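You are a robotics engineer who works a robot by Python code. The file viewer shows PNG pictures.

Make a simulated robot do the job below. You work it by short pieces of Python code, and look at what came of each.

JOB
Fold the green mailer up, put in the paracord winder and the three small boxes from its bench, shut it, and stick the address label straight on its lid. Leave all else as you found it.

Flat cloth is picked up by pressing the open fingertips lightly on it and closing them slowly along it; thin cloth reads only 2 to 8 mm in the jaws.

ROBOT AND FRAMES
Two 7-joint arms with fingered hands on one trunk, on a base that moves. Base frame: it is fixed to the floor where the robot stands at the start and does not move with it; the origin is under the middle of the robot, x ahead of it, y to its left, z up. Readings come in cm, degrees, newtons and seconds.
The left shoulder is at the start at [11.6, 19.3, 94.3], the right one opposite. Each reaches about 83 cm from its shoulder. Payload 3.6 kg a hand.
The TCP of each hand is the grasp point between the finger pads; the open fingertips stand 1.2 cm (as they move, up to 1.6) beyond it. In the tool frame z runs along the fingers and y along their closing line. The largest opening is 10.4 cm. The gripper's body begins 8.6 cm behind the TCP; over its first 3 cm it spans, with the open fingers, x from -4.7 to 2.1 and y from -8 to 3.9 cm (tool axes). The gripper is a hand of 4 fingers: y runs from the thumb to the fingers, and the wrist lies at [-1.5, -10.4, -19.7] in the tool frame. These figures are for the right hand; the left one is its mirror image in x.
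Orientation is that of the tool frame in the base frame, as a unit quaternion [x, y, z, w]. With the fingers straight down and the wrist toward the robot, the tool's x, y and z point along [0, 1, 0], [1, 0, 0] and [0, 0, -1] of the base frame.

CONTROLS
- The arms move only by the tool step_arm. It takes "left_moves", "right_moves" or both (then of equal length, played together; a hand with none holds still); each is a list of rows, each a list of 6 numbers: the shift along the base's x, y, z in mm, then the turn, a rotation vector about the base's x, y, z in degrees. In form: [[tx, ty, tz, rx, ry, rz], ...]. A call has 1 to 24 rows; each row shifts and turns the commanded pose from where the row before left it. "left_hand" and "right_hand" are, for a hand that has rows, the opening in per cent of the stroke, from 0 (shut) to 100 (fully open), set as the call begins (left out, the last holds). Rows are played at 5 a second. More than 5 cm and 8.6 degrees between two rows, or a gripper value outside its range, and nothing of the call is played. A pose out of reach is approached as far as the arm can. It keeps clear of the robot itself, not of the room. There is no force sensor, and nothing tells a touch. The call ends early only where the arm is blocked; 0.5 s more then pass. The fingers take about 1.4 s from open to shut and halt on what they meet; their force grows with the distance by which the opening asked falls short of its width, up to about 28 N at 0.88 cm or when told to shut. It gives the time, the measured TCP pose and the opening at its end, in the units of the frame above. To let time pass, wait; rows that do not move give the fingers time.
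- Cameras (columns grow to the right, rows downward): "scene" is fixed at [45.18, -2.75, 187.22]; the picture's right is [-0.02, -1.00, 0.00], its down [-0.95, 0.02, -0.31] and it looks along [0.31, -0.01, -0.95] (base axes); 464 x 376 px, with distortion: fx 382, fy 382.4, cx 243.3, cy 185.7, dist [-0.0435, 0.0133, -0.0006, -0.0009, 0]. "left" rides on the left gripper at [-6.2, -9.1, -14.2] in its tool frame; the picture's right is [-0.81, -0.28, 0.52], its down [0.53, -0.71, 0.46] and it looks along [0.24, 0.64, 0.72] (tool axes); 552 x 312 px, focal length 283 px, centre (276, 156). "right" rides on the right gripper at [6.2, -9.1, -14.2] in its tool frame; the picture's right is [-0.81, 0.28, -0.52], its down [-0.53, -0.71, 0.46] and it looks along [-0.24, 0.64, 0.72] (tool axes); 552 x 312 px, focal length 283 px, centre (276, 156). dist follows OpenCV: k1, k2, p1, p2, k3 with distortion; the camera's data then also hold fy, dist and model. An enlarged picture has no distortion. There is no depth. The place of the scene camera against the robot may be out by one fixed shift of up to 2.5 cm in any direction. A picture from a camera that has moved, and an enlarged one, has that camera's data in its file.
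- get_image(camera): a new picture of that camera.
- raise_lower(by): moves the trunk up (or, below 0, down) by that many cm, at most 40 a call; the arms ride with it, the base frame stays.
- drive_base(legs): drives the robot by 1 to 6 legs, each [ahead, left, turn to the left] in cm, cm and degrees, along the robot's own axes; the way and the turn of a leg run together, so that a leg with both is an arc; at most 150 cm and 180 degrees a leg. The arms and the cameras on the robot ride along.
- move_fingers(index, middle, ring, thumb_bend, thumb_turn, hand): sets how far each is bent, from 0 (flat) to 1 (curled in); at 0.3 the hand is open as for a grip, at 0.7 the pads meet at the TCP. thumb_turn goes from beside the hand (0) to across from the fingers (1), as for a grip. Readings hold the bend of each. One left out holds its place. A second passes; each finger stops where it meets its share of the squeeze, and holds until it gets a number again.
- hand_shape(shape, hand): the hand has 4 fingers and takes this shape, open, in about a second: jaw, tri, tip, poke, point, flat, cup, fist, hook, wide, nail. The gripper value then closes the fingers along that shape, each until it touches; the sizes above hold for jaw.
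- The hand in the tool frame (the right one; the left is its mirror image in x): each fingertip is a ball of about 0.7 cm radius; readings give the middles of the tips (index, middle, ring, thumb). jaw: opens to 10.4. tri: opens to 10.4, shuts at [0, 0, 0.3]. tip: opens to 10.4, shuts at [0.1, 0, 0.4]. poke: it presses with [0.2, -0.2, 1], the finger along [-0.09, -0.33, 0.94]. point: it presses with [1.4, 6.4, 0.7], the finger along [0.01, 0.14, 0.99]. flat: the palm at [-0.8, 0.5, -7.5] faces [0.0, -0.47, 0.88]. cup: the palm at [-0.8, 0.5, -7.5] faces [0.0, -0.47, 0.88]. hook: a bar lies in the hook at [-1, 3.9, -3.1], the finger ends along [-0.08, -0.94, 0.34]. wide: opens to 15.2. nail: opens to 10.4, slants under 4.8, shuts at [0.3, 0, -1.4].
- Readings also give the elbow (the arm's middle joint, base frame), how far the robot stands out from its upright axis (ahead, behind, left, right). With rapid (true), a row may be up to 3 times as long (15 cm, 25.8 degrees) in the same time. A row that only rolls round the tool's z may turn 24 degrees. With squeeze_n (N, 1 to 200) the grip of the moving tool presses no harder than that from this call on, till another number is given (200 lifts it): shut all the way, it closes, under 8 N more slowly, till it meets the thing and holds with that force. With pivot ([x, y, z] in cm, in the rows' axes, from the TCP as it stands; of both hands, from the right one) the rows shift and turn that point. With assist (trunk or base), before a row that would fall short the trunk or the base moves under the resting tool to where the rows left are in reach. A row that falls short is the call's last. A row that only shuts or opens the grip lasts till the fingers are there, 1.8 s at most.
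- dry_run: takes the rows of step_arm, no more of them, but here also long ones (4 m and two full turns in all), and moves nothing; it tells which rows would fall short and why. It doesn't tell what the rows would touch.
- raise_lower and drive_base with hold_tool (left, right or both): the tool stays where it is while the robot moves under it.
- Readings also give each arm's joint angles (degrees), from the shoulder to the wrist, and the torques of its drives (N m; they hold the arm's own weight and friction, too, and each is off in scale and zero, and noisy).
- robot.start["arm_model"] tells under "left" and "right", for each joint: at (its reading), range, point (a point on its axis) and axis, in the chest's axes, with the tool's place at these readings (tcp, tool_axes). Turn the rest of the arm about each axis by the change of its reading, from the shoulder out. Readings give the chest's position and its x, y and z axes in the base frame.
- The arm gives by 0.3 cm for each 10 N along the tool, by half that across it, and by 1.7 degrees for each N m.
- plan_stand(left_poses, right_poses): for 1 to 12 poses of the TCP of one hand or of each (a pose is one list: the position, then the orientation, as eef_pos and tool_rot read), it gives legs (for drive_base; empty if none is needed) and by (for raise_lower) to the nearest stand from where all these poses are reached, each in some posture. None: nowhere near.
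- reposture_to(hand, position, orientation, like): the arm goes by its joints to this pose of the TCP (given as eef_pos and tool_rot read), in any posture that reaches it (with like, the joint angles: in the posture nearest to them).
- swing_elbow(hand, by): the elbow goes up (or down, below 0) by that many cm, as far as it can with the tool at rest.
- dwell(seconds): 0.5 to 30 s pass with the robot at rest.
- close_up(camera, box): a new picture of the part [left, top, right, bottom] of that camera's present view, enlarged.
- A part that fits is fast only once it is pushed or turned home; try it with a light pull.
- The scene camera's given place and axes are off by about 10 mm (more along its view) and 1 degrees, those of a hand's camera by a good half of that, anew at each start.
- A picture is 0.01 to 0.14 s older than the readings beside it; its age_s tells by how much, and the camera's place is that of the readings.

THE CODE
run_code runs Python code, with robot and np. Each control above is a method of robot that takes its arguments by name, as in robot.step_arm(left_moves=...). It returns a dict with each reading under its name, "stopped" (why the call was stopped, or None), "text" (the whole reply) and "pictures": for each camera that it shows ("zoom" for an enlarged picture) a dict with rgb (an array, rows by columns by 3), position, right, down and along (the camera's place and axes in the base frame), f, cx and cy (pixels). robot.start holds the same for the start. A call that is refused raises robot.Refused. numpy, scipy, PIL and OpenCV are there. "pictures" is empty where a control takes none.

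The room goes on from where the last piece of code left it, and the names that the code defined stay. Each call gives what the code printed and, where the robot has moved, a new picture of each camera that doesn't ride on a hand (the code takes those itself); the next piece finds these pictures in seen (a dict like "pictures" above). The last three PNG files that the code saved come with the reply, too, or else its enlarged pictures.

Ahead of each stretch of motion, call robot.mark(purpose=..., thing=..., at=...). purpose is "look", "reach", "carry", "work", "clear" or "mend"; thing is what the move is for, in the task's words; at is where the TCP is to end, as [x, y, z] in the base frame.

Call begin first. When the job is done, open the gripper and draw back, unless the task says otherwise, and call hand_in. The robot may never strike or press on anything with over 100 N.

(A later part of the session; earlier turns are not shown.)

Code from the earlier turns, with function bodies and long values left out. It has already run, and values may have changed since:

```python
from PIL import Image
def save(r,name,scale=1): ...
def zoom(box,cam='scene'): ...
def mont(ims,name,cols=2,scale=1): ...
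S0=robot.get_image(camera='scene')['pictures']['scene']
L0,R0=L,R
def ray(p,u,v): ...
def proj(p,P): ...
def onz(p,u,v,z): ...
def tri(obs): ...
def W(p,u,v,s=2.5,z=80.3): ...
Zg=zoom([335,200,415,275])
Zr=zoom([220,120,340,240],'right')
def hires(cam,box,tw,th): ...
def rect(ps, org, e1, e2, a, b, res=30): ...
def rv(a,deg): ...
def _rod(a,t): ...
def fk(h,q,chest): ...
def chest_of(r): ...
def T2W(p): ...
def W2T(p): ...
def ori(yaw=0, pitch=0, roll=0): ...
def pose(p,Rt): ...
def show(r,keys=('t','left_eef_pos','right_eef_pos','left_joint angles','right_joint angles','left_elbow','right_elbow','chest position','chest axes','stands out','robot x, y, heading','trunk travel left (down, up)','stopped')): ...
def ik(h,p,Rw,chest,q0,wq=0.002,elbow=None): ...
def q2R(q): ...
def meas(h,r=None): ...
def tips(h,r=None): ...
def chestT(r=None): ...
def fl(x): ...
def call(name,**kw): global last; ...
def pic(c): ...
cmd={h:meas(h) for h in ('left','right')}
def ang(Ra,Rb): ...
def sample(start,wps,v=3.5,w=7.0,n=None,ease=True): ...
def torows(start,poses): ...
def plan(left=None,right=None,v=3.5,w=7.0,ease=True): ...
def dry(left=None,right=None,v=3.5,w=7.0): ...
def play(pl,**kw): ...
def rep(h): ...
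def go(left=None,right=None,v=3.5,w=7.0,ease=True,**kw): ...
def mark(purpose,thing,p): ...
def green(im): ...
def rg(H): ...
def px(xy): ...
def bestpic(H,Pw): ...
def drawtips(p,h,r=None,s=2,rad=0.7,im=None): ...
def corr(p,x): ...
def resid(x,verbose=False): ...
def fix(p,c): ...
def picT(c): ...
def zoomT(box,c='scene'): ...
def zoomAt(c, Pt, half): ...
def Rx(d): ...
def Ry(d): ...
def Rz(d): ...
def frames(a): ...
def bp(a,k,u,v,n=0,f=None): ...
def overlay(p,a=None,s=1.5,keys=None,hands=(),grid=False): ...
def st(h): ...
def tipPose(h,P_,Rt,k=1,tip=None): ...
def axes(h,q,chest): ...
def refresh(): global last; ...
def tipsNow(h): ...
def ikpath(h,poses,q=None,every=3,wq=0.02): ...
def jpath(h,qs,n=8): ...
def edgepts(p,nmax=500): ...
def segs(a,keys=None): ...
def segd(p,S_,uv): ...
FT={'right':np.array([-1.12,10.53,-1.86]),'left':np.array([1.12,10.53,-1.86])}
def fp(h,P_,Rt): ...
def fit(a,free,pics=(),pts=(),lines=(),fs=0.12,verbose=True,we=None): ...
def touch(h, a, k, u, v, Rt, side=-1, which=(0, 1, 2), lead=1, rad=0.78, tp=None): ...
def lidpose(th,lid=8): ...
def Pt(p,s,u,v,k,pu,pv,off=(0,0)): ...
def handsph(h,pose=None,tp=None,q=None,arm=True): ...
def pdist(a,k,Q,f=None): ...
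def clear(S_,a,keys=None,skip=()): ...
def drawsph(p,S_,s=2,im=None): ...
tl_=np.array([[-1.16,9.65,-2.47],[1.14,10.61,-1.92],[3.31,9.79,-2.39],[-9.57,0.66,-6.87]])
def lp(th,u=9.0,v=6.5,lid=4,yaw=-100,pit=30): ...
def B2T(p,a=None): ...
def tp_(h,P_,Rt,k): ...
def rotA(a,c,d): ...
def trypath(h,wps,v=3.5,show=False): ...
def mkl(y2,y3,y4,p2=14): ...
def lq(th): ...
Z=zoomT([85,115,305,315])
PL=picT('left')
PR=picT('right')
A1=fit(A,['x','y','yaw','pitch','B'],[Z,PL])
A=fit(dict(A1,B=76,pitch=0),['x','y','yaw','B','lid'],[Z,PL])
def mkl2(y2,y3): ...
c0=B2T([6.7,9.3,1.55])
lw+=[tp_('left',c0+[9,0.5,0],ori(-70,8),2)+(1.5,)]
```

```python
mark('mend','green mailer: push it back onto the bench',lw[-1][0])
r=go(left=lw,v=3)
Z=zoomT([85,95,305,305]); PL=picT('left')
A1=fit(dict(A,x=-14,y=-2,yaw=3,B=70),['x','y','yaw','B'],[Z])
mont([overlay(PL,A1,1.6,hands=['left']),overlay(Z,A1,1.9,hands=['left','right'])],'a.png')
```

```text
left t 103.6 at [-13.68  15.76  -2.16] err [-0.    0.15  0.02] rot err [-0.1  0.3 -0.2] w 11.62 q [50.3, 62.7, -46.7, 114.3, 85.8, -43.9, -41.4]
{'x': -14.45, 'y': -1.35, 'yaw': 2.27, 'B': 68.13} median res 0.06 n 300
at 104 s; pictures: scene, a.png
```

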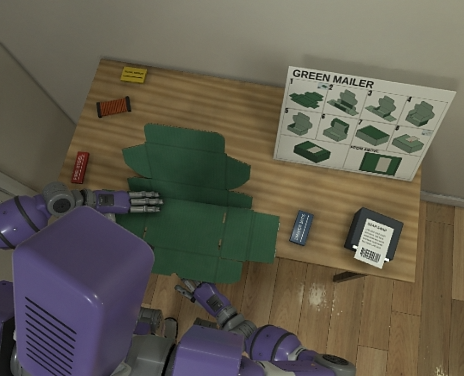

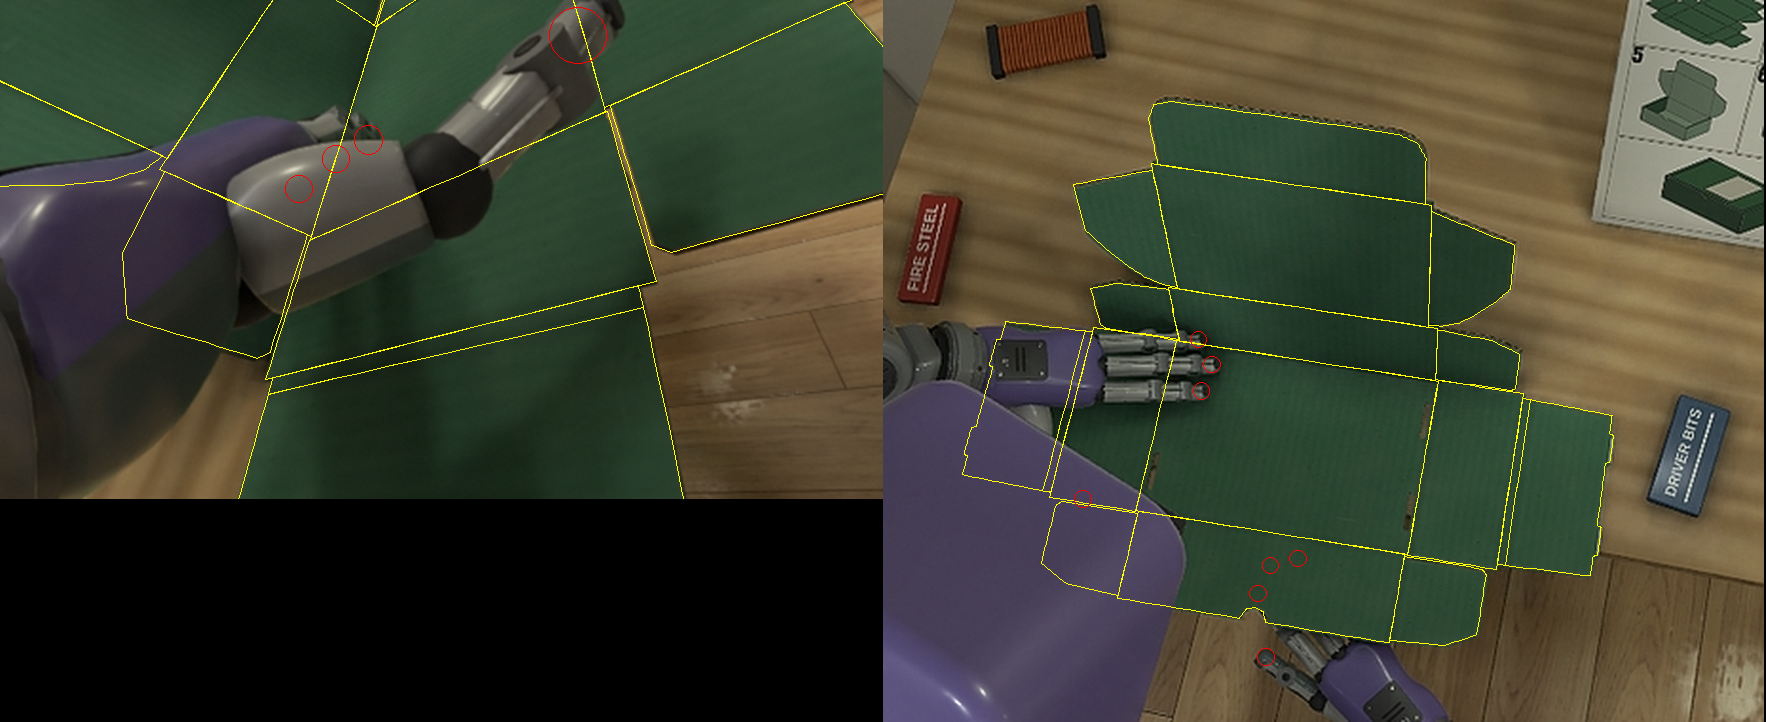

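```python
A=A1
r=go(left=[(cmd['left'][0]+[1.6,0,0],None),(cmd['left'][0]+[-0.5,1.5,1.5],None)],v=1.5)
mark('reach','green mailer, left flap: hold it down',B2T([1.5,23,1]))
r=call('drive_base',legs=[[-8,0,0]],hold_tool='both'); show(r)
for h in ('left','right'): rep(h); cmd[h]=meas(h)
Z=zoomT([85,95,305,305]); PL=picT('left')
A=fit(dict(A,x=-13.7,yaw=0),['x','y','yaw','B'],[Z])
mont([overlay(PL,A,1.6,hands=['left']),overlay(Z,A,1.9,hands=['left','right'])],'a.png')
```

```text
left t 105.0 at [-14.43  17.4   -0.64] err [-0.26  0.28  0.04] rot err [-0.1  0.2 -0. ] w 11.62 q [49.1, 66.7, -44.7, 116.3, 89.5, -43.6, -43.0]
t 107.4
left_eef_pos [72.85, 32.2, 79.57]
right_eef_pos [53.16, 12.17, 69.6]
left_joint angles [60.0, 54.3, -44.7, 99.1, 91.7, -54.2, -49.1]
right_joint angles [45.0, 55.5, -85.3, 104.1, -116.8, -31.3, 150.8]
left_elbow [50.83, 63.69, 100.22]
right_elbow [25.79, -19.32, 96.95]
chest position [27.54, 24.33, 117.17]
chest axes [[0.8567, -0.1896, -0.4797], [0.2161, 0.9764, 0.0], [0.4684, -0.1036, 0.8774]]
stands out [55.2, 26.0, 51.2, 50.1]
robot x, y, heading [21.87, 25.59, -12.6]
trunk travel left (down, up) [-39.5, 14.1]
stopped None
left t 107.4 at [-14.46  17.38  -0.63] err [-0.28  0.27  0.05] rot err [ 0.   0.2 -0. ] w 11.62 q [60.0, 54.3, -44.7, 99.1, 91.7, -54.2, -49.1]
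right t 107.4 at [-29.34  -6.43 -10.6 ] err [ 0.09  0.06 -0.17] rot err [-0.   0.3 -0.1] w 0.01 q [45.0, 55.5, -85.3, 104.1, -116.8, -31.3, 150.8]
{'x': -13.64, 'y': -1.07, 'yaw': -0.67, 'B': 67.59} median res 0.072 n 300
at 107 s; pictures: scene, a.png
```

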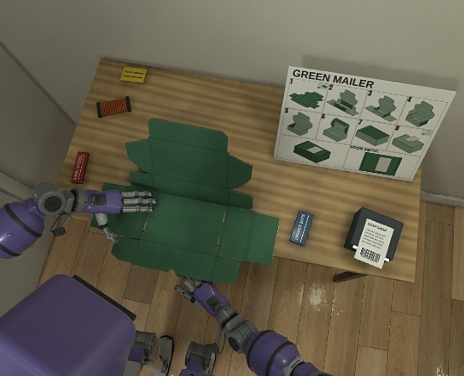

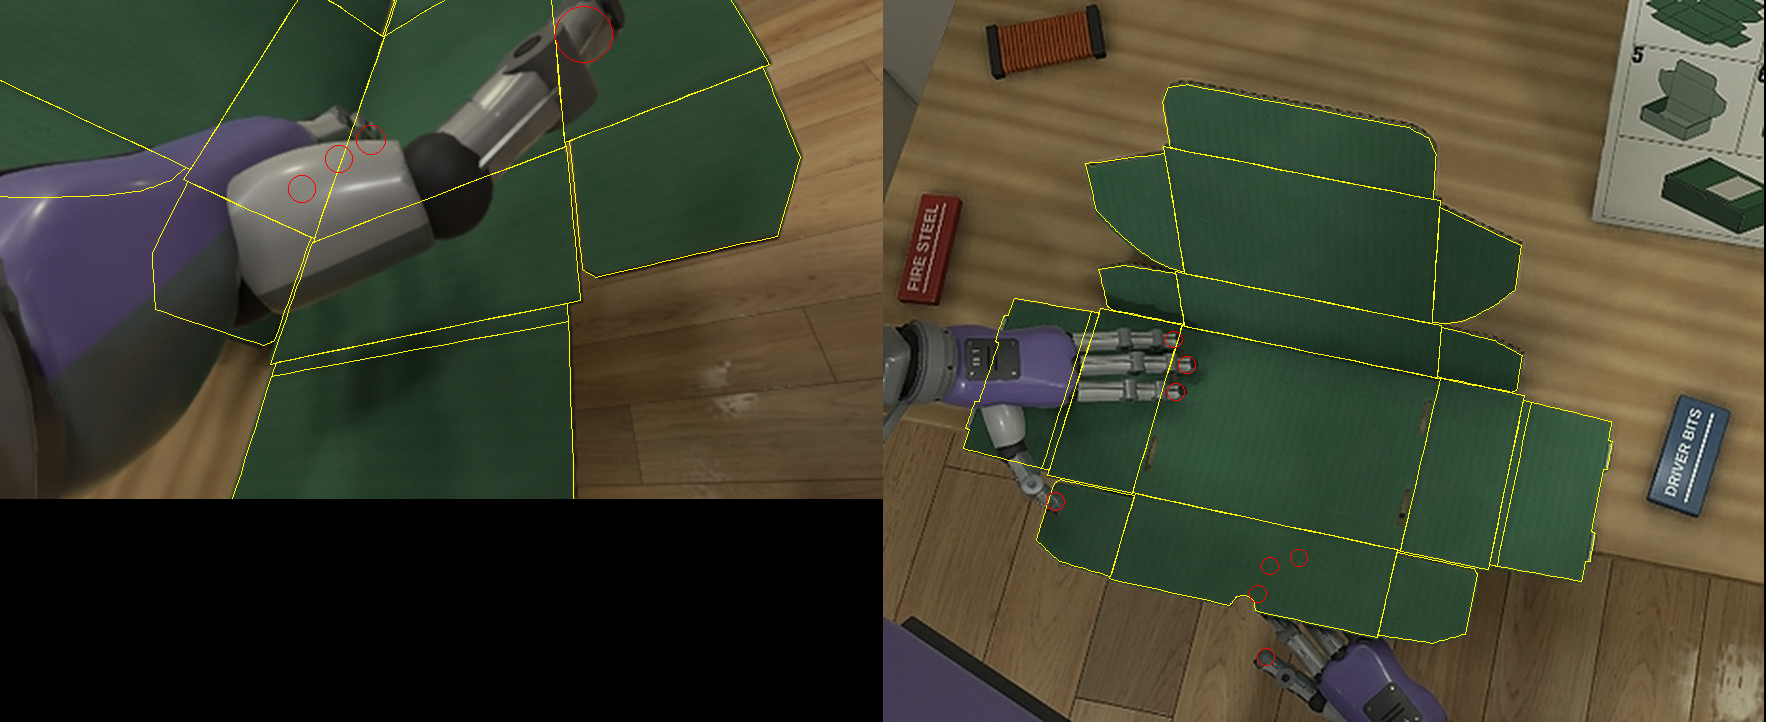

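```python
trr=tl_*[-1,1,1]
def lpR(th,u=9.0,v=6.5,lid=4,yaw=90,pit=30): return touch('right',dict(A,B=th,lid=lid),'lid',-u,v,ori(A['yaw']+yaw,pit),rad=0.8,tp=trr)
def lqR(th):
    return lpR(th,u=8.5,v=np.interp(th,[40,110,140,160,175],[5,4.5,2.5,0,-1]),lid=np.interp(th,[40,130,160,175],[1,4,3,2]),yaw=np.interp(th,[50,70,90,175],[80,86,94,92]),pit=np.interp(th,[50,130,150,175],[30,27,20,12]))
JAW62=np.array([[-0.65,3.9,0.42],[1.17,3.9,0.4],[2.76,4.0,0.05],[0,-3.95,0.4]])
LH=ori(-28); ph=B2T([1.6,23.2,0])
lw=[(cmd['left'][0]+[0,2,5],None),(ph+[0,0,4.5],LH)]
rw=[fp('right',[-31.5,-6,-2.6],ori(58,42)),fp('right',[-31.5,-10,4],ori(64,36)),fp('right',[-14,-22.5,9],ori(72,30)),lpR(57,u=21,v=5,lid=0,yaw=76),lpR(59,u=9.5,v=5,lid=0,yaw=80)]
arc=[lqR(t) for t in (70,85,100,115,130,143,155,167)]
print([clear(handsph('right',p_,trr,arm=False),A)[0] for p_ in sample(cmd['right'],rw)])
for th in (90,110,130,150,168): print(th,clear(handsph('left',(ph+[0,0,1.3],LH),JAW62,arm=False),dict(A,B=th,lid=4),['lid','dL','eBL','tuck'])[:2])
trypath('right',rw+arc); trypath('left',lw); r=dry(lw,rw); r=dry(right=rw+arc)
for w_ in rw[2:]+arc[-2:]: print((w_[0]+w_[1]@FT['right']).round(1),'cam',(w_[0]+w_[1]@[6.2,-9.1,-14.2]).round(1),'wrist',(w_[0]+w_[1]@[-1.5,-10.4,-19.7]).round(1))
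```

```text
[(1.1, 'F', 'f1'), (1.7, 'F', 'f1'), (2.1, 'F', 'f2'), (0.9, 'F', 'f2'), (2.5, 'F', 'f2'), (3.7, 'F', 'f2'), (4.4, 'eFR', 'f2'), (5.1, 'eFR', 'f0'), (5.9, 'eFR', 'f0'), (6.6, 'eFR', 'f0'), (7.4, 'iR', 'f0'), (8.1, 'iR', 'f0'), (7.4, 'eBR', 'f2'), (5.5, 'eBR', 'f1'), (4.1, 'eBR', 'f1'), (4.3, 'eBR', 'f0'), (5.4, 'dR', 'f0'), (3.6, 'dR', 'f0'), (1.9, 'dR', 'f0'), (1.0, 'dR', 'f0'), (0.6, 'dR', 'f0')]
90 [(2.3, 'eBL', 'f0'), (5.3, 'dL', 'palm')]
110 [(1.4, 'eBL', 'f0'), (4.0, 'dL', 'palm')]
130 [(1.6, 'eBL', 'f0'), (4.4, 'dL', 'cam')]
150 [(1.8, 'eBL', 'f0'), (6.7, 'dL', 'cam')]
168 [(1.9, 'eBL', 'f0'), (8.3, 'dL', 'thumb')]
right n 27 maxerr 14.6 at 16 maxstep [40.  7. 39.  6.  6.  7.  7.] min [  46.   43. -147.   90. -139.  -40.  153.] max [ 129.   79.  -88.  117. -103.  -10.  172.] end [ 125.   49. -147.  107. -119.  -10.  172.]
left n 9 maxerr 0.0 at 5 maxstep [ 2.  3.  2.  2.  7.  3. 10.] min [ 61.  56. -44. 100.  56. -60. -48.] max [ 63.  61. -41. 113.  96. -53.  14.] end [ 62.  59. -41. 113.  56. -60.  14.]
dry 21 rows: right hand would fall short: row 7, 8, 9, 10, 11, 12, 13, 14, 15, 16, 17 (row 7: joint 3, 7 at its end (1 is at the shoulder); short by 3.5 cm and 2.0 degrees; another posture of the arm reaches the last pose; with assist the robot looks for a place from which the rows are in reach)
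left fingertips at the last pose, as now bent (base frame): [[83.1, 29.0, 87.2], [85.3, 30.1, 86.8], [86.1, 32.4, 87.2], [70.8, 28.5, 91.7]]
right fingertips at the last pose, as now bent (base frame): [[80.8, 1.1, 89.2], [83.2, 1.3, 89.3], [84.8, -0.6, 88.7], [76.4, -2.0, 89.2]]
dry 27 rows: right hand would fall short: row 6, 7, 8, 9, 10, 11, 12, 13, 14, 15, 16, 17, 18, 19, 20, 21, 22, 23, 24 (row 6: joint 3, 7 at its end (1 is at the shoulder); short by 3.6 cm and 2.0 degrees; another posture of the arm reaches the last pose; with assist the robot looks for a place from which the rows are in reach)
right fingertips at the last pose, as now bent (base frame): [[66.4, 5.0, 82.9], [68.7, 5.6, 82.7], [70.7, 4.0, 82.5], [62.8, 1.2, 84.2]]
[-14.  -22.5   9. ] cam [-28.1 -42.3   9.9] wrist [-22.  -48.3  14. ]
[  2.6 -22.3   8.6] cam [-10.3 -42.9   9.5] wrist [ -3.9 -48.5  13.6]
[  2.5 -10.8   8.9] cam [ -9.  -32.2   9.8] wrist [ -2.2 -37.4  13.9]
[-12.9  -9.6   4.6] cam [-19.5 -32.4  10.1] wrist [-11.7 -35.1  14.9]
[-12.7  -9.6   2.4] cam [-19.4 -31.9   9.4] wrist [-11.6 -34.4  14.4]
at 107 s; pictures: scene
```

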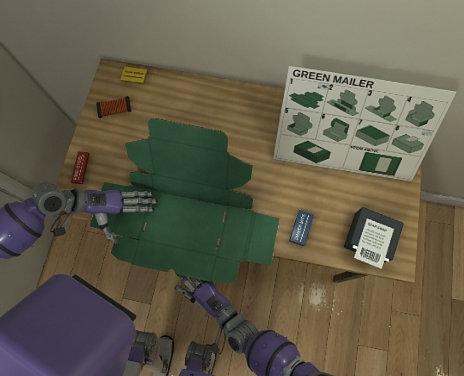

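```python
zg=fix(Zg,'scene'); zr=fix(Zr,'right')
LAB={}
for k,a,b in (('TL',(979,710),(633,157)),('BL',(883,1004),(420,324)),('BR',(1095,1090),(585,531))):
    Pp,e=tri([(zg,(a[0]-696)/1.5,(a[1]-570)/1.5),(zr,b[0]/2,b[1]/2)]); LAB[k]=Pp; print(k,Pp,np.round(e,2))
zl=np.mean([v[2] for v in LAB.values()])
for k,a in dict(TR=(1185,790),pBL=(945,623),pBR=(1260,745),pFL=(855,895),pFR=(1182,1020)).items(): print(k,onz(zg,(a[0]-696)/1.5,(a[1]-570)/1.5,zl))
s0=fix(S0,'scene'); r0=fix(R0,'right')
print('card top right',tri([(s0,1140/2.5,231/2.5),(r0,908/2,135/2)]),'bottom left',onz(s0,684/2.5,398/2.5,0))
rw=[fp('right',[-31.5,-4,-2.6],ori(52,42)),fp('right',[-31.3,-4,4.5],ori(48,32)),fp('right',[-22,-10,8],ori(50,10)),fp('right',[-12,-22,9],ori(68,14)),lpR(57,u=20.5,v=5,lid=0,yaw=74,pit=24),lpR(59,u=9.5,v=5,lid=0,yaw=80)]
trypath('right',rw+arc); r=dry(right=rw+arc)
print([clear(handsph('right',p_,trr,arm=False),A)[0][0] for p_ in sample(cmd['right'],rw)])
```

```text
TL [ -4.36 -50.91   7.39] [0.02 0.02]
BL [-15.44 -48.71   7.14] [0.03 0.03]
BR [-16.94 -56.22   7.15] [0.02 0.02]
TR [ -5.8  -58.43   7.22]
pBL [ -1.34 -49.41   7.22]
pBR [ -3.63 -60.94   7.22]
pFL [-11.84 -47.32   7.22]
pFR [-13.96 -58.97   7.22]
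card top right (array([ 26.24, -64.26,  26.62]), [0.005232594136009254, 0.005232594136018185]) bottom left [ 10.62 -23.08   0.  ]
right n 29 maxerr 0.6 at 18 maxstep [11. 13.  3. 26. 37. 10. 32.] min [  36.   24.  -88.   15. -118.  -89. -107.] max [ 94.  89. -61. 144. 137. -20. 150.] end [ 77.  52. -65.  76. 122. -65. -89.]
dry 29 rows: right hand would fall short: row 16 (row 16: the arm is stretched; short by 0.7 cm and 1.0 degrees; another posture of the arm reaches the last pose; with assist the robot looks for a place from which the rows are in reach)
right fingertips at the last pose, as now bent (base frame): [[66.4, 5.0, 83.0], [68.7, 5.6, 82.7], [70.7, 4.0, 82.5], [62.8, 1.2, 84.2]]
[1.2, 1.9, 1.9, 1.5, 3.8, 4.7, 5.6, 6.5, 7.3, 7.5, 7.7, 7.9, 8.0, 8.0, 6.7, 4.7, 3.8, 4.1, 5.0, 3.2, 1.8, 0.9, 0.6]
at 107 s; pictures: scene
```

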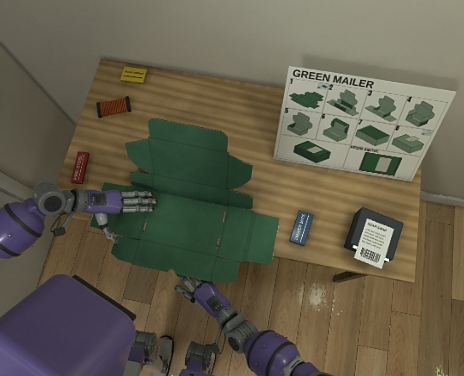

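```python
rw=[fp('right',[-31.5,-4,-2.6],ori(52,42)),fp('right',[-31.3,-4,4.5],ori(50,33)),fp('right',[-22,-10,8],ori(53,11)),fp('right',[-12,-22,9],ori(64,14)),lpR(58,u=20.2,v=4.2,lid=0,yaw=68,pit=23),lpR(59,u=9.5,v=4.5,lid=0,yaw=78)]
r=dry(right=rw+arc)
r=dry(lw,rw)
if 'every row is in reach' in r['text']:
    mark('reach','green mailer: hold the left flap, get behind the lid',rw[-1][0])
    call('move_fingers',hand='right',index=0,middle=0,ring=0,thumb_bend=0.6,thumb_turn=0.0)
    pl=plan(None,rw[:4]); n=len(pl['right']); sl=sample(cmd['left'],lw); pl['left']=sl+[sl[-1]]*(n-len(sl))
    r=play(pl,left_hand=62); st('left'); st('right')
    Z=zoomT([65,95,345,305]); PL=picT('left')
    A=fit(A,['x','y','yaw','B'],[Z])
    mont([overlay(PL,A,1.6,hands=['left']),overlay(Z,A,1.9,hands=['left','right'])],'a.png')
```

```text
dry 29 rows: every row is in reach
right fingertips at the last pose, as now bent (base frame): [[66.3, 4.9, 82.9], [68.7, 5.6, 82.7], [70.6, 4.0, 82.5], [62.8, 1.2, 84.2]]
dry 22 rows: every row is in reach
left fingertips at the last pose, as now bent (base frame): [[83.1, 28.9, 87.2], [85.3, 30.0, 86.8], [86.1, 32.3, 87.2], [70.8, 28.4, 91.7]]
right fingertips at the last pose, as now bent (base frame): [[80.6, 1.2, 88.8], [83.0, 1.3, 88.8], [84.6, -0.7, 88.3], [76.1, -1.7, 88.8]]
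right t 113.1 at [-17.26 -30.18   4.62] err [ 0.03  0.11 -0.03] rot err [0.3 0.1 0.2] w 11.59 q [86.0, 81.3, -80.2, 98.1, 137.6, -43.0, -80.2]
left t 113.1 at [-11.79  22.07   4.6 ] err [-0.01 -0.04  0.1 ] rot err [-0.2 -0.1 -0.1] w 6.52 q [62.9, 60.3, -43.2, 113.4, 56.7, -58.9, 15.3]
left bend [0.45, 0.45, 0.45, 0.45, 1.0] tips [[-0.59, 3.97, 0.35], [1.09, 3.83, 0.42], [2.78, 4.02, 0.0], [-0.04, -4.03, 0.27]] tq [7.52, 9.29, 9.9, 2.93, 0.0, 0.91, -0.07] 
 tipsT [[-8.56, 19.68, 4.27], [-7.89, 21.23, 4.19], [-6.93, 22.63, 4.61], [-15.36, 23.93, 4.32]]
right bend [0.0, 0.0, 0.0, 0.39, 0.1] tips [[1.2, 9.61, -2.41], [-1.03, 10.58, -1.82], [-3.23, 10.02, -2.6], [9.55, 0.67, -6.85]] tq [5.98, 7.62, 8.8, 1.63, 0.68, 0.12, 0.11] 
 tipsT [[-14.52, -21.82, 9.33], [-12.04, -21.81, 8.99], [-10.38, -23.43, 9.6], [-26.28, -26.97, 11.46]]
{'x': -13.6, 'y': -1.07, 'yaw': -0.7, 'B': 67.74} median res 0.077 n 300
at 113 s; pictures: scene, a.png
```

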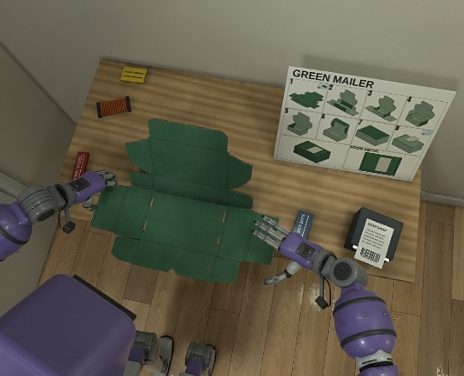

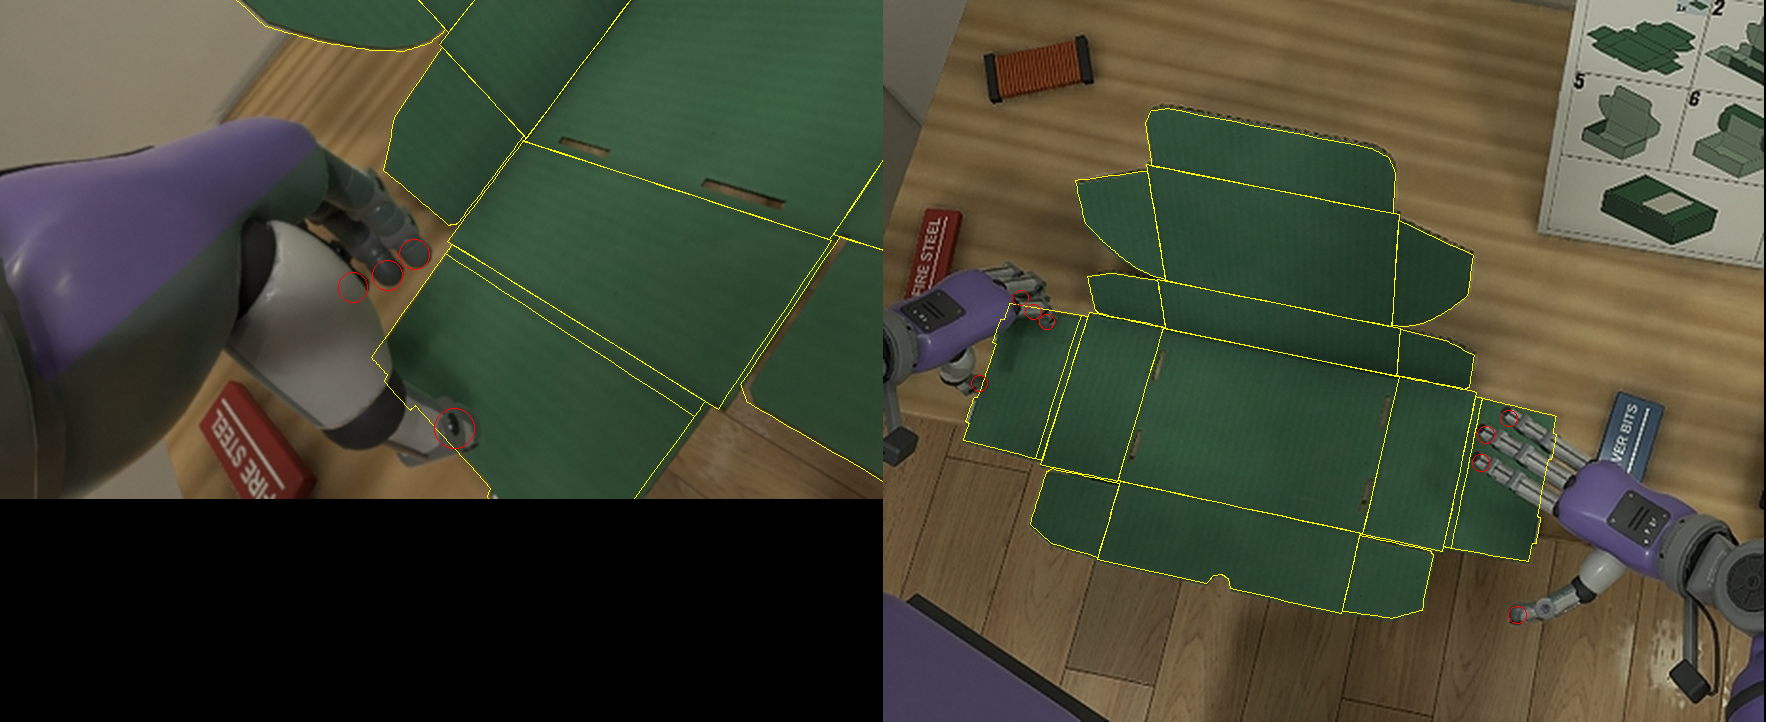

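```python
ph=np.array([-12.5,22.1,0])
r=go([(ph+[0,0,1.8],LH),(ph+[0,0,0.55],LH,0.5)],rw[4:],v=3); st('left')
arc=[lqR(t) for t in (70,85,100,115)]
mark('work','green mailer: crease the back wall right over',lqR(168)[0])
r=go(right=arc,v=2.4); st('right')
Z=zoomT([75,115,315,305]); PL=picT('left')
A1=fit(dict(A,B=114,lid=4),['x','y','yaw'],[Z])
mont([overlay(PL,A1,1.6,hands=['left']),overlay(Z,A1,1.9,hands=['left','right'])],'a.png')
```

```text
left t 115.5 at [-12.42  22.07   1.3 ] err [ 0.08 -0.03  0.75] rot err [-0.2 -0.3 -0.1] w 6.46 q [58.7, 59.7, -44.2, 112.0, 52.9, -54.4, 15.4]
right t 115.5 at [ -0.67 -18.31   1.53] err [-0.    0.22 -0.07] rot err [-0.1 -0.2  0. ] w 11.59 q [88.8, 31.9, -66.5, 32.4, 141.2, -73.4, -102.5]
left bend [0.45, 0.46, 0.45, 0.45, 1.0] tips [[-0.57, 3.83, 0.46], [1.09, 3.83, 0.42], [2.78, 4.02, 0.0], [0.06, -4.12, 0.39]] tq [3.89, 8.87, 3.76, 1.39, 0.26, -0.46, -0.13] 
 tipsT [[-9.31, 19.77, 0.86], [-8.53, 21.23, 0.9], [-7.57, 22.64, 1.32], [-16.03, 24.06, 0.88]]
right t 117.2 at [ -9.6  -18.29   5.03] err [-0.   -0.1   0.11] rot err [ 0.1 -0.2  0. ] w 11.48 q [85.0, 46.8, -65.6, 63.2, 136.9, -75.7, -95.9]
right bend [0.0, 0.0, 0.0, 0.39, 0.1] tips [[1.45, 9.65, -2.36], [-1.03, 10.58, -1.82], [-3.23, 10.02, -2.6], [9.55, 0.67, -6.85]] tq [10.59, 5.97, 7.96, 2.62, 0.98, -0.41, 0.05] 
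 tipsT [[-11.43, -10.92, 11.6], [-9.0, -9.73, 11.56], [-6.77, -10.48, 12.0], [-19.04, -21.34, 11.37]]
{'x': -13.66, 'y': -1.06, 'yaw': -0.64} median res 0.085 n 300
at 117 s; pictures: scene, a.png
```

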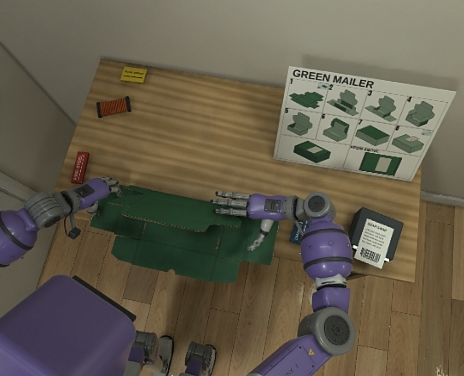

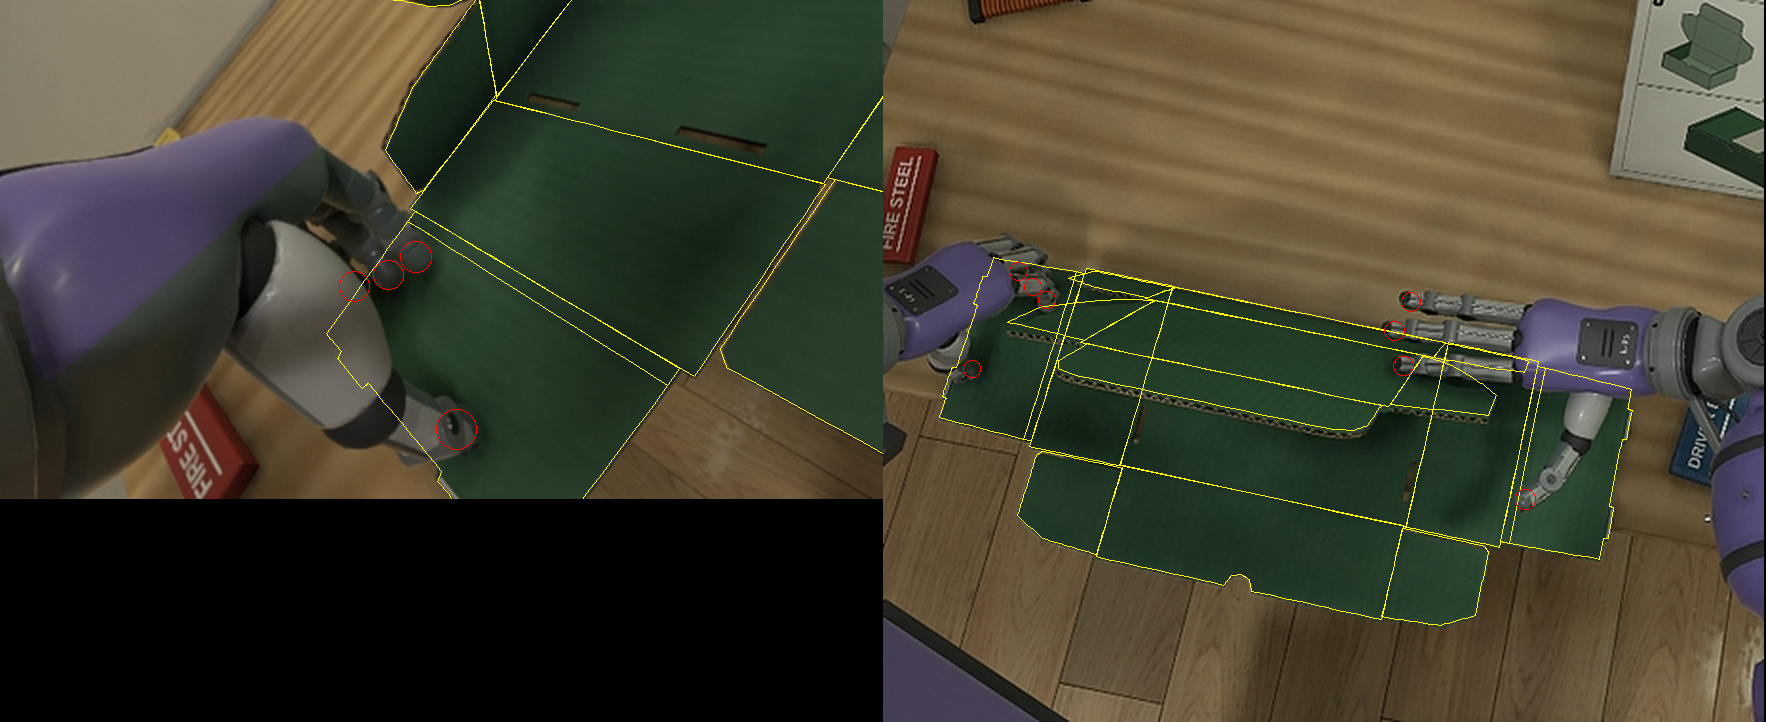

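```python
arc=[lqR(t) for t in (130,143,155,168)]
r=go(right=arc,v=2.0); st('right')
Z=zoomT([75,135,315,325]); PL=picT('left'); PR=picT('right')
A1=fit(dict(A,B=165,lid=3),['x','y','yaw','B','lid'],[Z,PL])
mont([overlay(PL,A1,1.6,hands=['left']),overlay(PR,A1,1.6,hands=['right']),overlay(Z,A1,1.9,hands=['left','right'])],'a.png')
```

```text
right t 119.0 at [-13.35 -19.35  -1.3 ] err [0.15 0.08 0.85] rot err [ 3.2 -0.5  0.3] w 12.35 q [81.0, 52.8, -70.8, 75.5, 129.2, -64.1, -93.1]
right bend [0.0, 0.0, 0.0, 0.39, 0.1] tips [[0.4, 10.45, -3.91], [-1.02, 11.35, -3.02], [-3.23, 10.02, -2.6], [9.55, 0.67, -6.85]] tq [5.38, 3.78, 2.85, 1.27, -1.55, 0.74, 0.08] 
 tipsT [[-14.08, -10.56, 5.55], [-12.69, -9.39, 4.98], [-10.44, -10.47, 4.21], [-22.92, -21.05, 5.34]]
{'x': -13.76, 'y': -1.11, 'yaw': -0.78, 'B': 182.76, 'lid': -26.69} median res 0.065 n 600
at 121 s; pictures: scene, a.png
```

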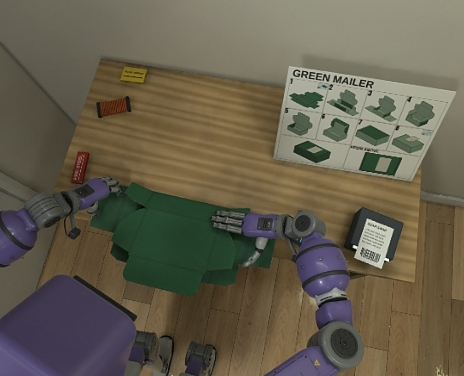

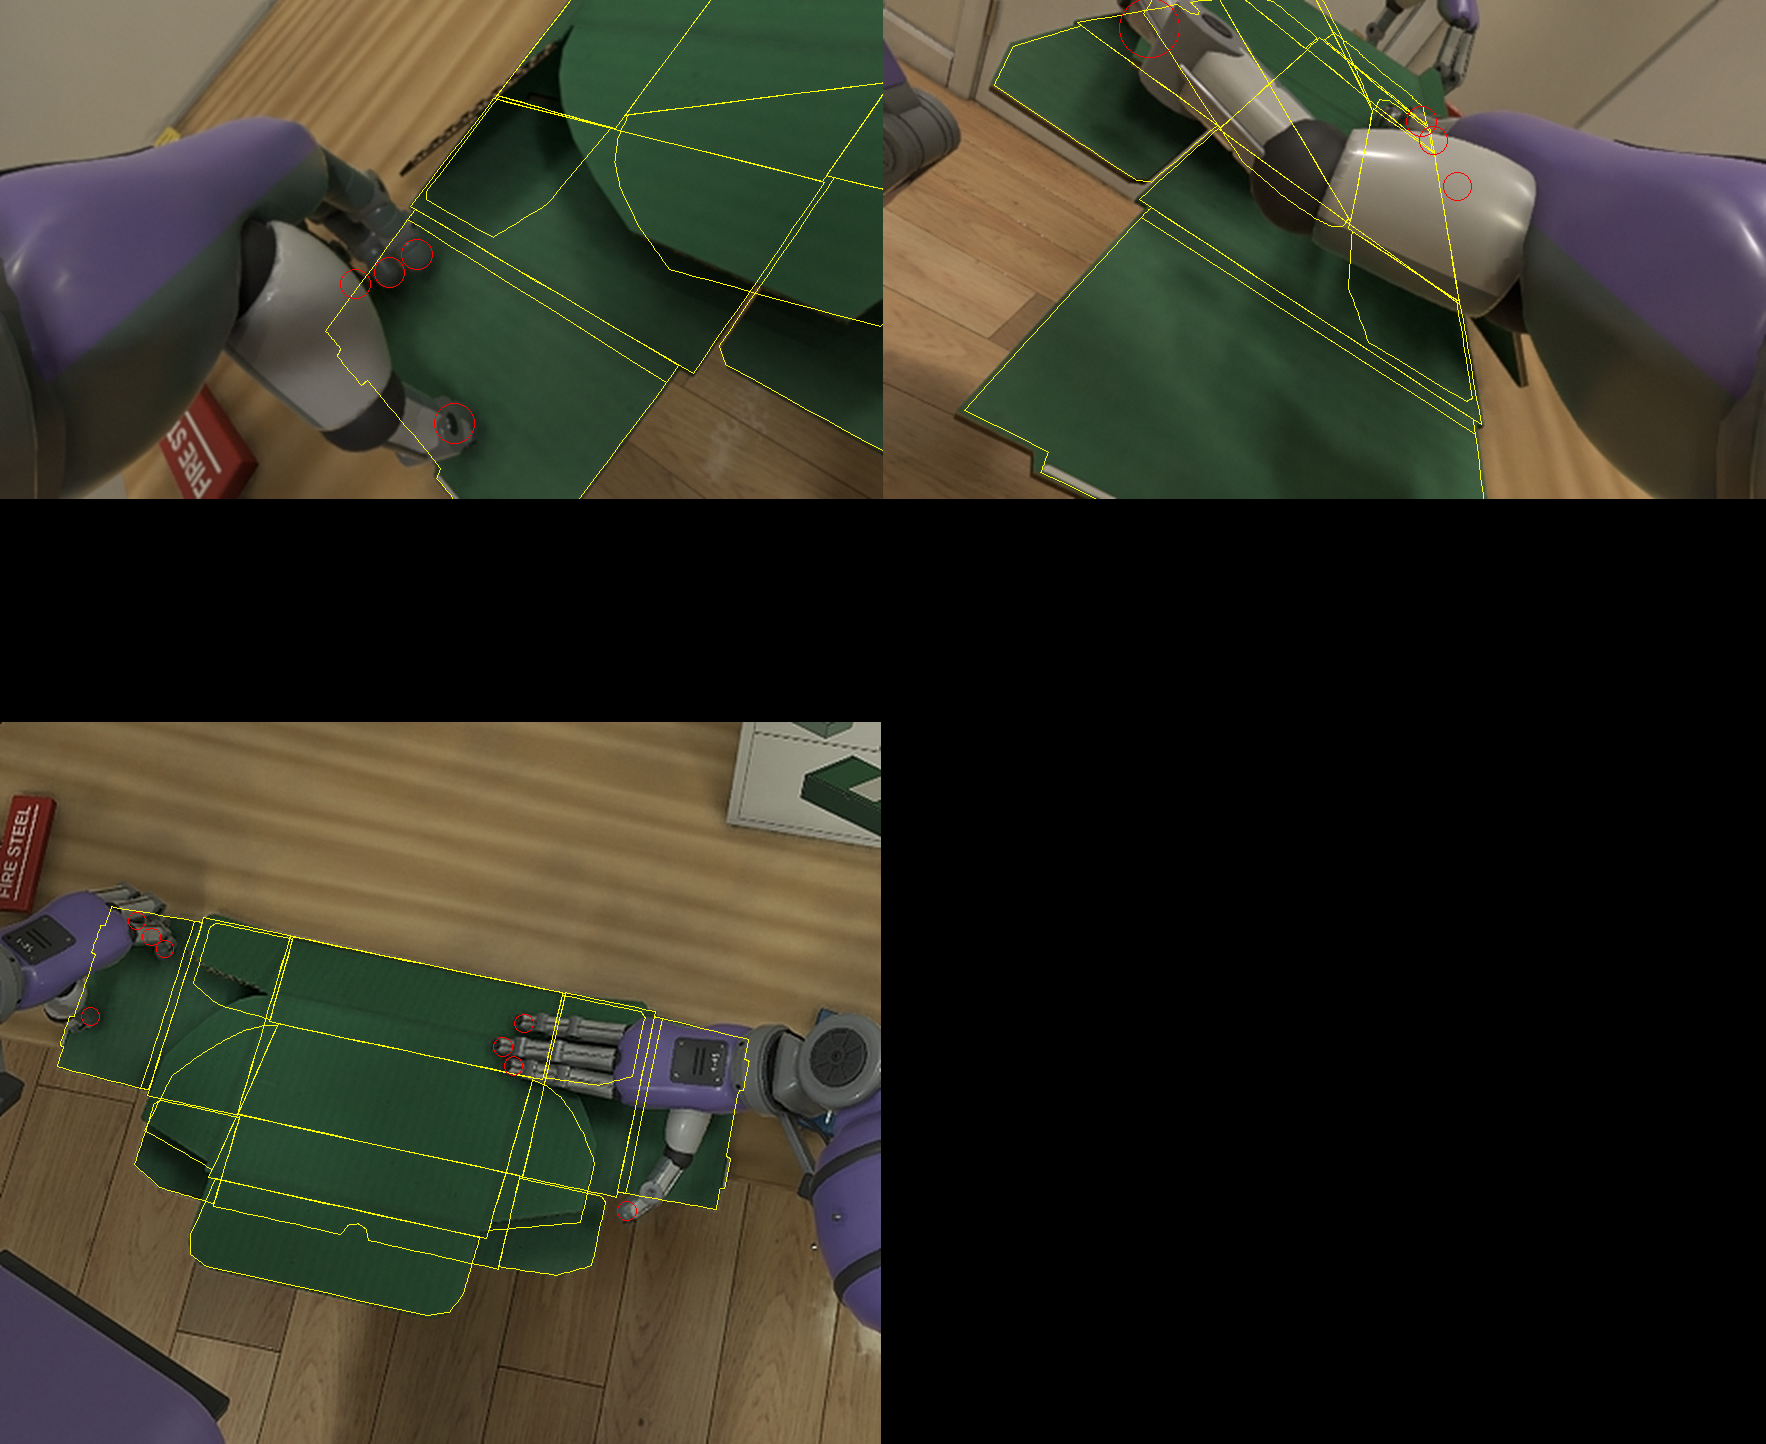

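```python
o_=(0,722)
pts=[Pt(Z,1.9,266,993,'B',11.28,7.2,o_),Pt(Z,1.9,213,1176,'lid',10.5,14.5,o_),Pt(Z,1.9,488,1237,'lid',-10.5,14.5,o_),Pt(Z,1.9,200,964,'eBL',5.45,6.9,o_),Pt(PL,1.6,400,173,'eBL',5.45,6.9),Pt(PL,1.6,571,27,'B',11.28,7.2)]
A1=fit(dict(A,B=140,lid=20,dL=5),['B','lid','eBL','dL','tuck'],[Z,PL],pts)
mont([overlay(PL,A1,1.6,hands=['left']),overlay(PR,A1,1.6,hands=['right']),overlay(Z,A1,1.9,hands=['left','right'])],'a.png')
```

```text
{'B': 146.57, 'lid': 27.77, 'eBL': -9.26, 'dL': 1.74, 'tuck': -14.12} median res 0.031 n 612
at 121 s; pictures: a.png
```

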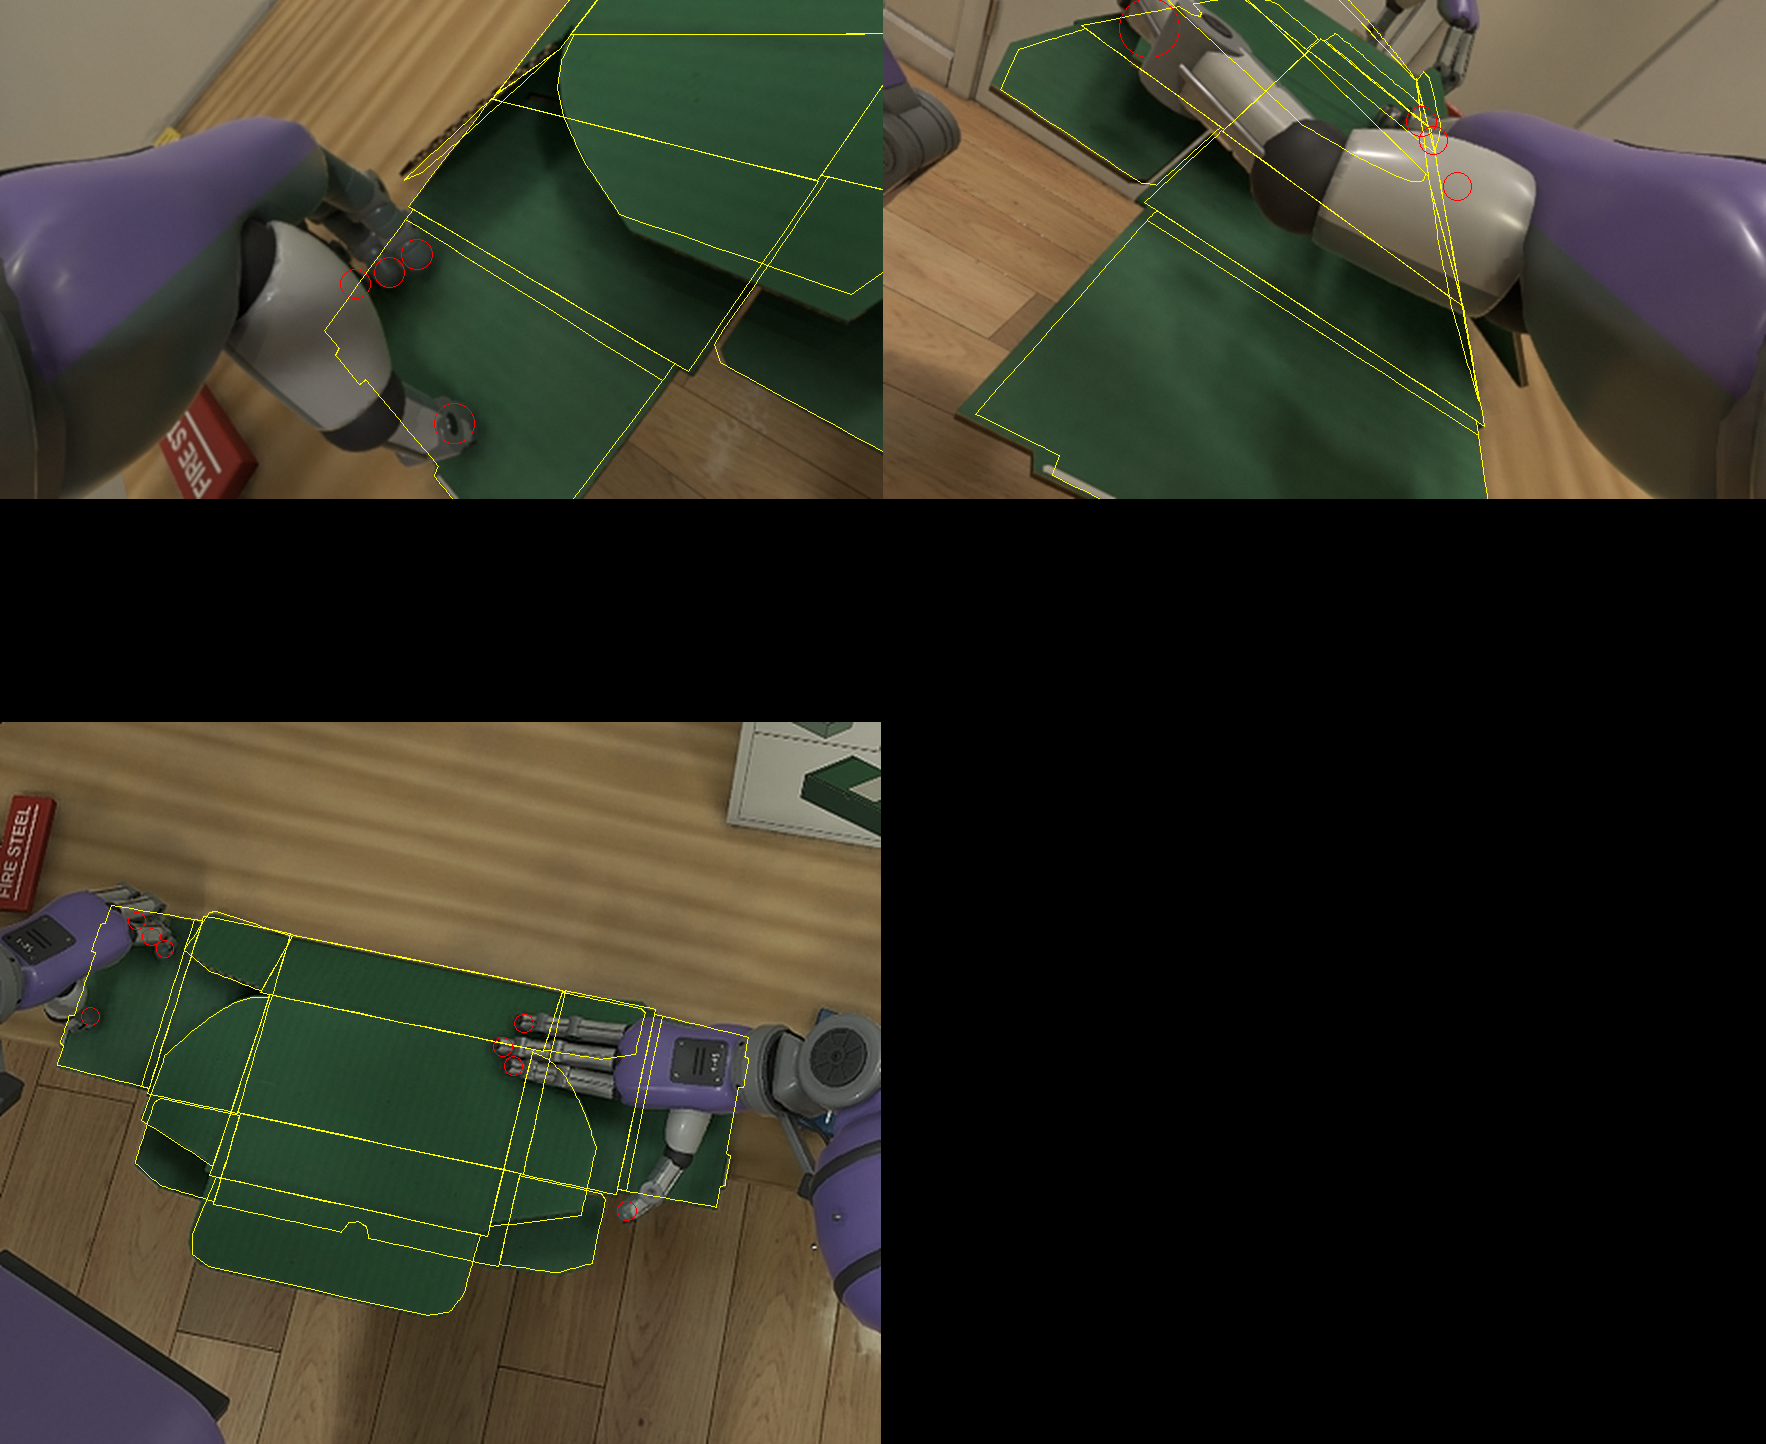

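```python
rw=[lqR(t) for t in (148,135,120,105,92)]+[lpR(80,u=9,v=5,lid=2,yaw=90)+(1.5,),lpR(66,u=10,v=5,lid=0,yaw=84)+(1.5,)]
r=dry(right=rw)
mark('clear','green mailer, lid',rw[-1][0])
r=go(right=rw,v=2.2); st('right')
```

```text
dry 9 rows: right hand would fall short: row 8 (row 8: the arm is stretched; short by 1.3 cm and 3.0 degrees; the last pose is in reach with the trunk moved by -15.0 cm; with assist the robot looks for a place from which the rows are in reach)
right fingertips at the last pose, as now bent (base frame): [[79.8, 0.7, 91.0], [82.4, 0.9, 90.7], [84.0, -0.7, 90.2], [68.5, -6.0, 89.6]]
right t 124.3 at [ -1.74 -18.73   4.06] err [-1.09  0.57  1.06] rot err [-0.  -0.2  3.1] w 11.56 q [95.6, 22.5, -64.3, 11.2, 135.1, -91.3, -110.0]
right bend [0.0, 0.0, 0.0, 0.39, 0.1] tips [[1.19, 9.62, -2.52], [-0.96, 10.54, -2.0], [-3.29, 9.93, -2.36], [9.55, 0.67, -6.85]] tq [13.76, 2.24, 2.95, 2.64, 0.93, -0.5, 0.11] 
 tipsT [[-2.5, -11.6, 11.05], [-0.29, -10.68, 11.07], [1.99, -11.53, 11.08], [-11.47, -20.96, 10.29]]
at 124 s; pictures: scene
```

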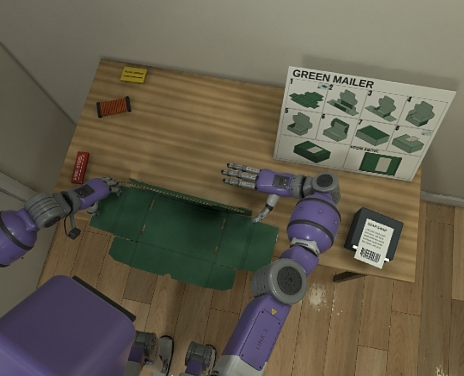

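```python
Z=zoomT([85,105,305,305]); PL=picT('left'); PR=picT('right')
A1=fit(dict(A,B=82,lid=8,dL=5),['x','y','yaw','B','lid'],[Z,PL,PR])
mont([overlay(PL,A1,1.6,hands=['left']),overlay(PR,A1,1.6,hands=['right']),overlay(Z,A1,1.9,hands=['left','right'])],'a.png')
```

```text
{'x': -15.0, 'y': -1.18, 'yaw': -3.93, 'B': 88.85, 'lid': 22.85} median res 0.061 n 860
at 124 s; pictures: a.png
```

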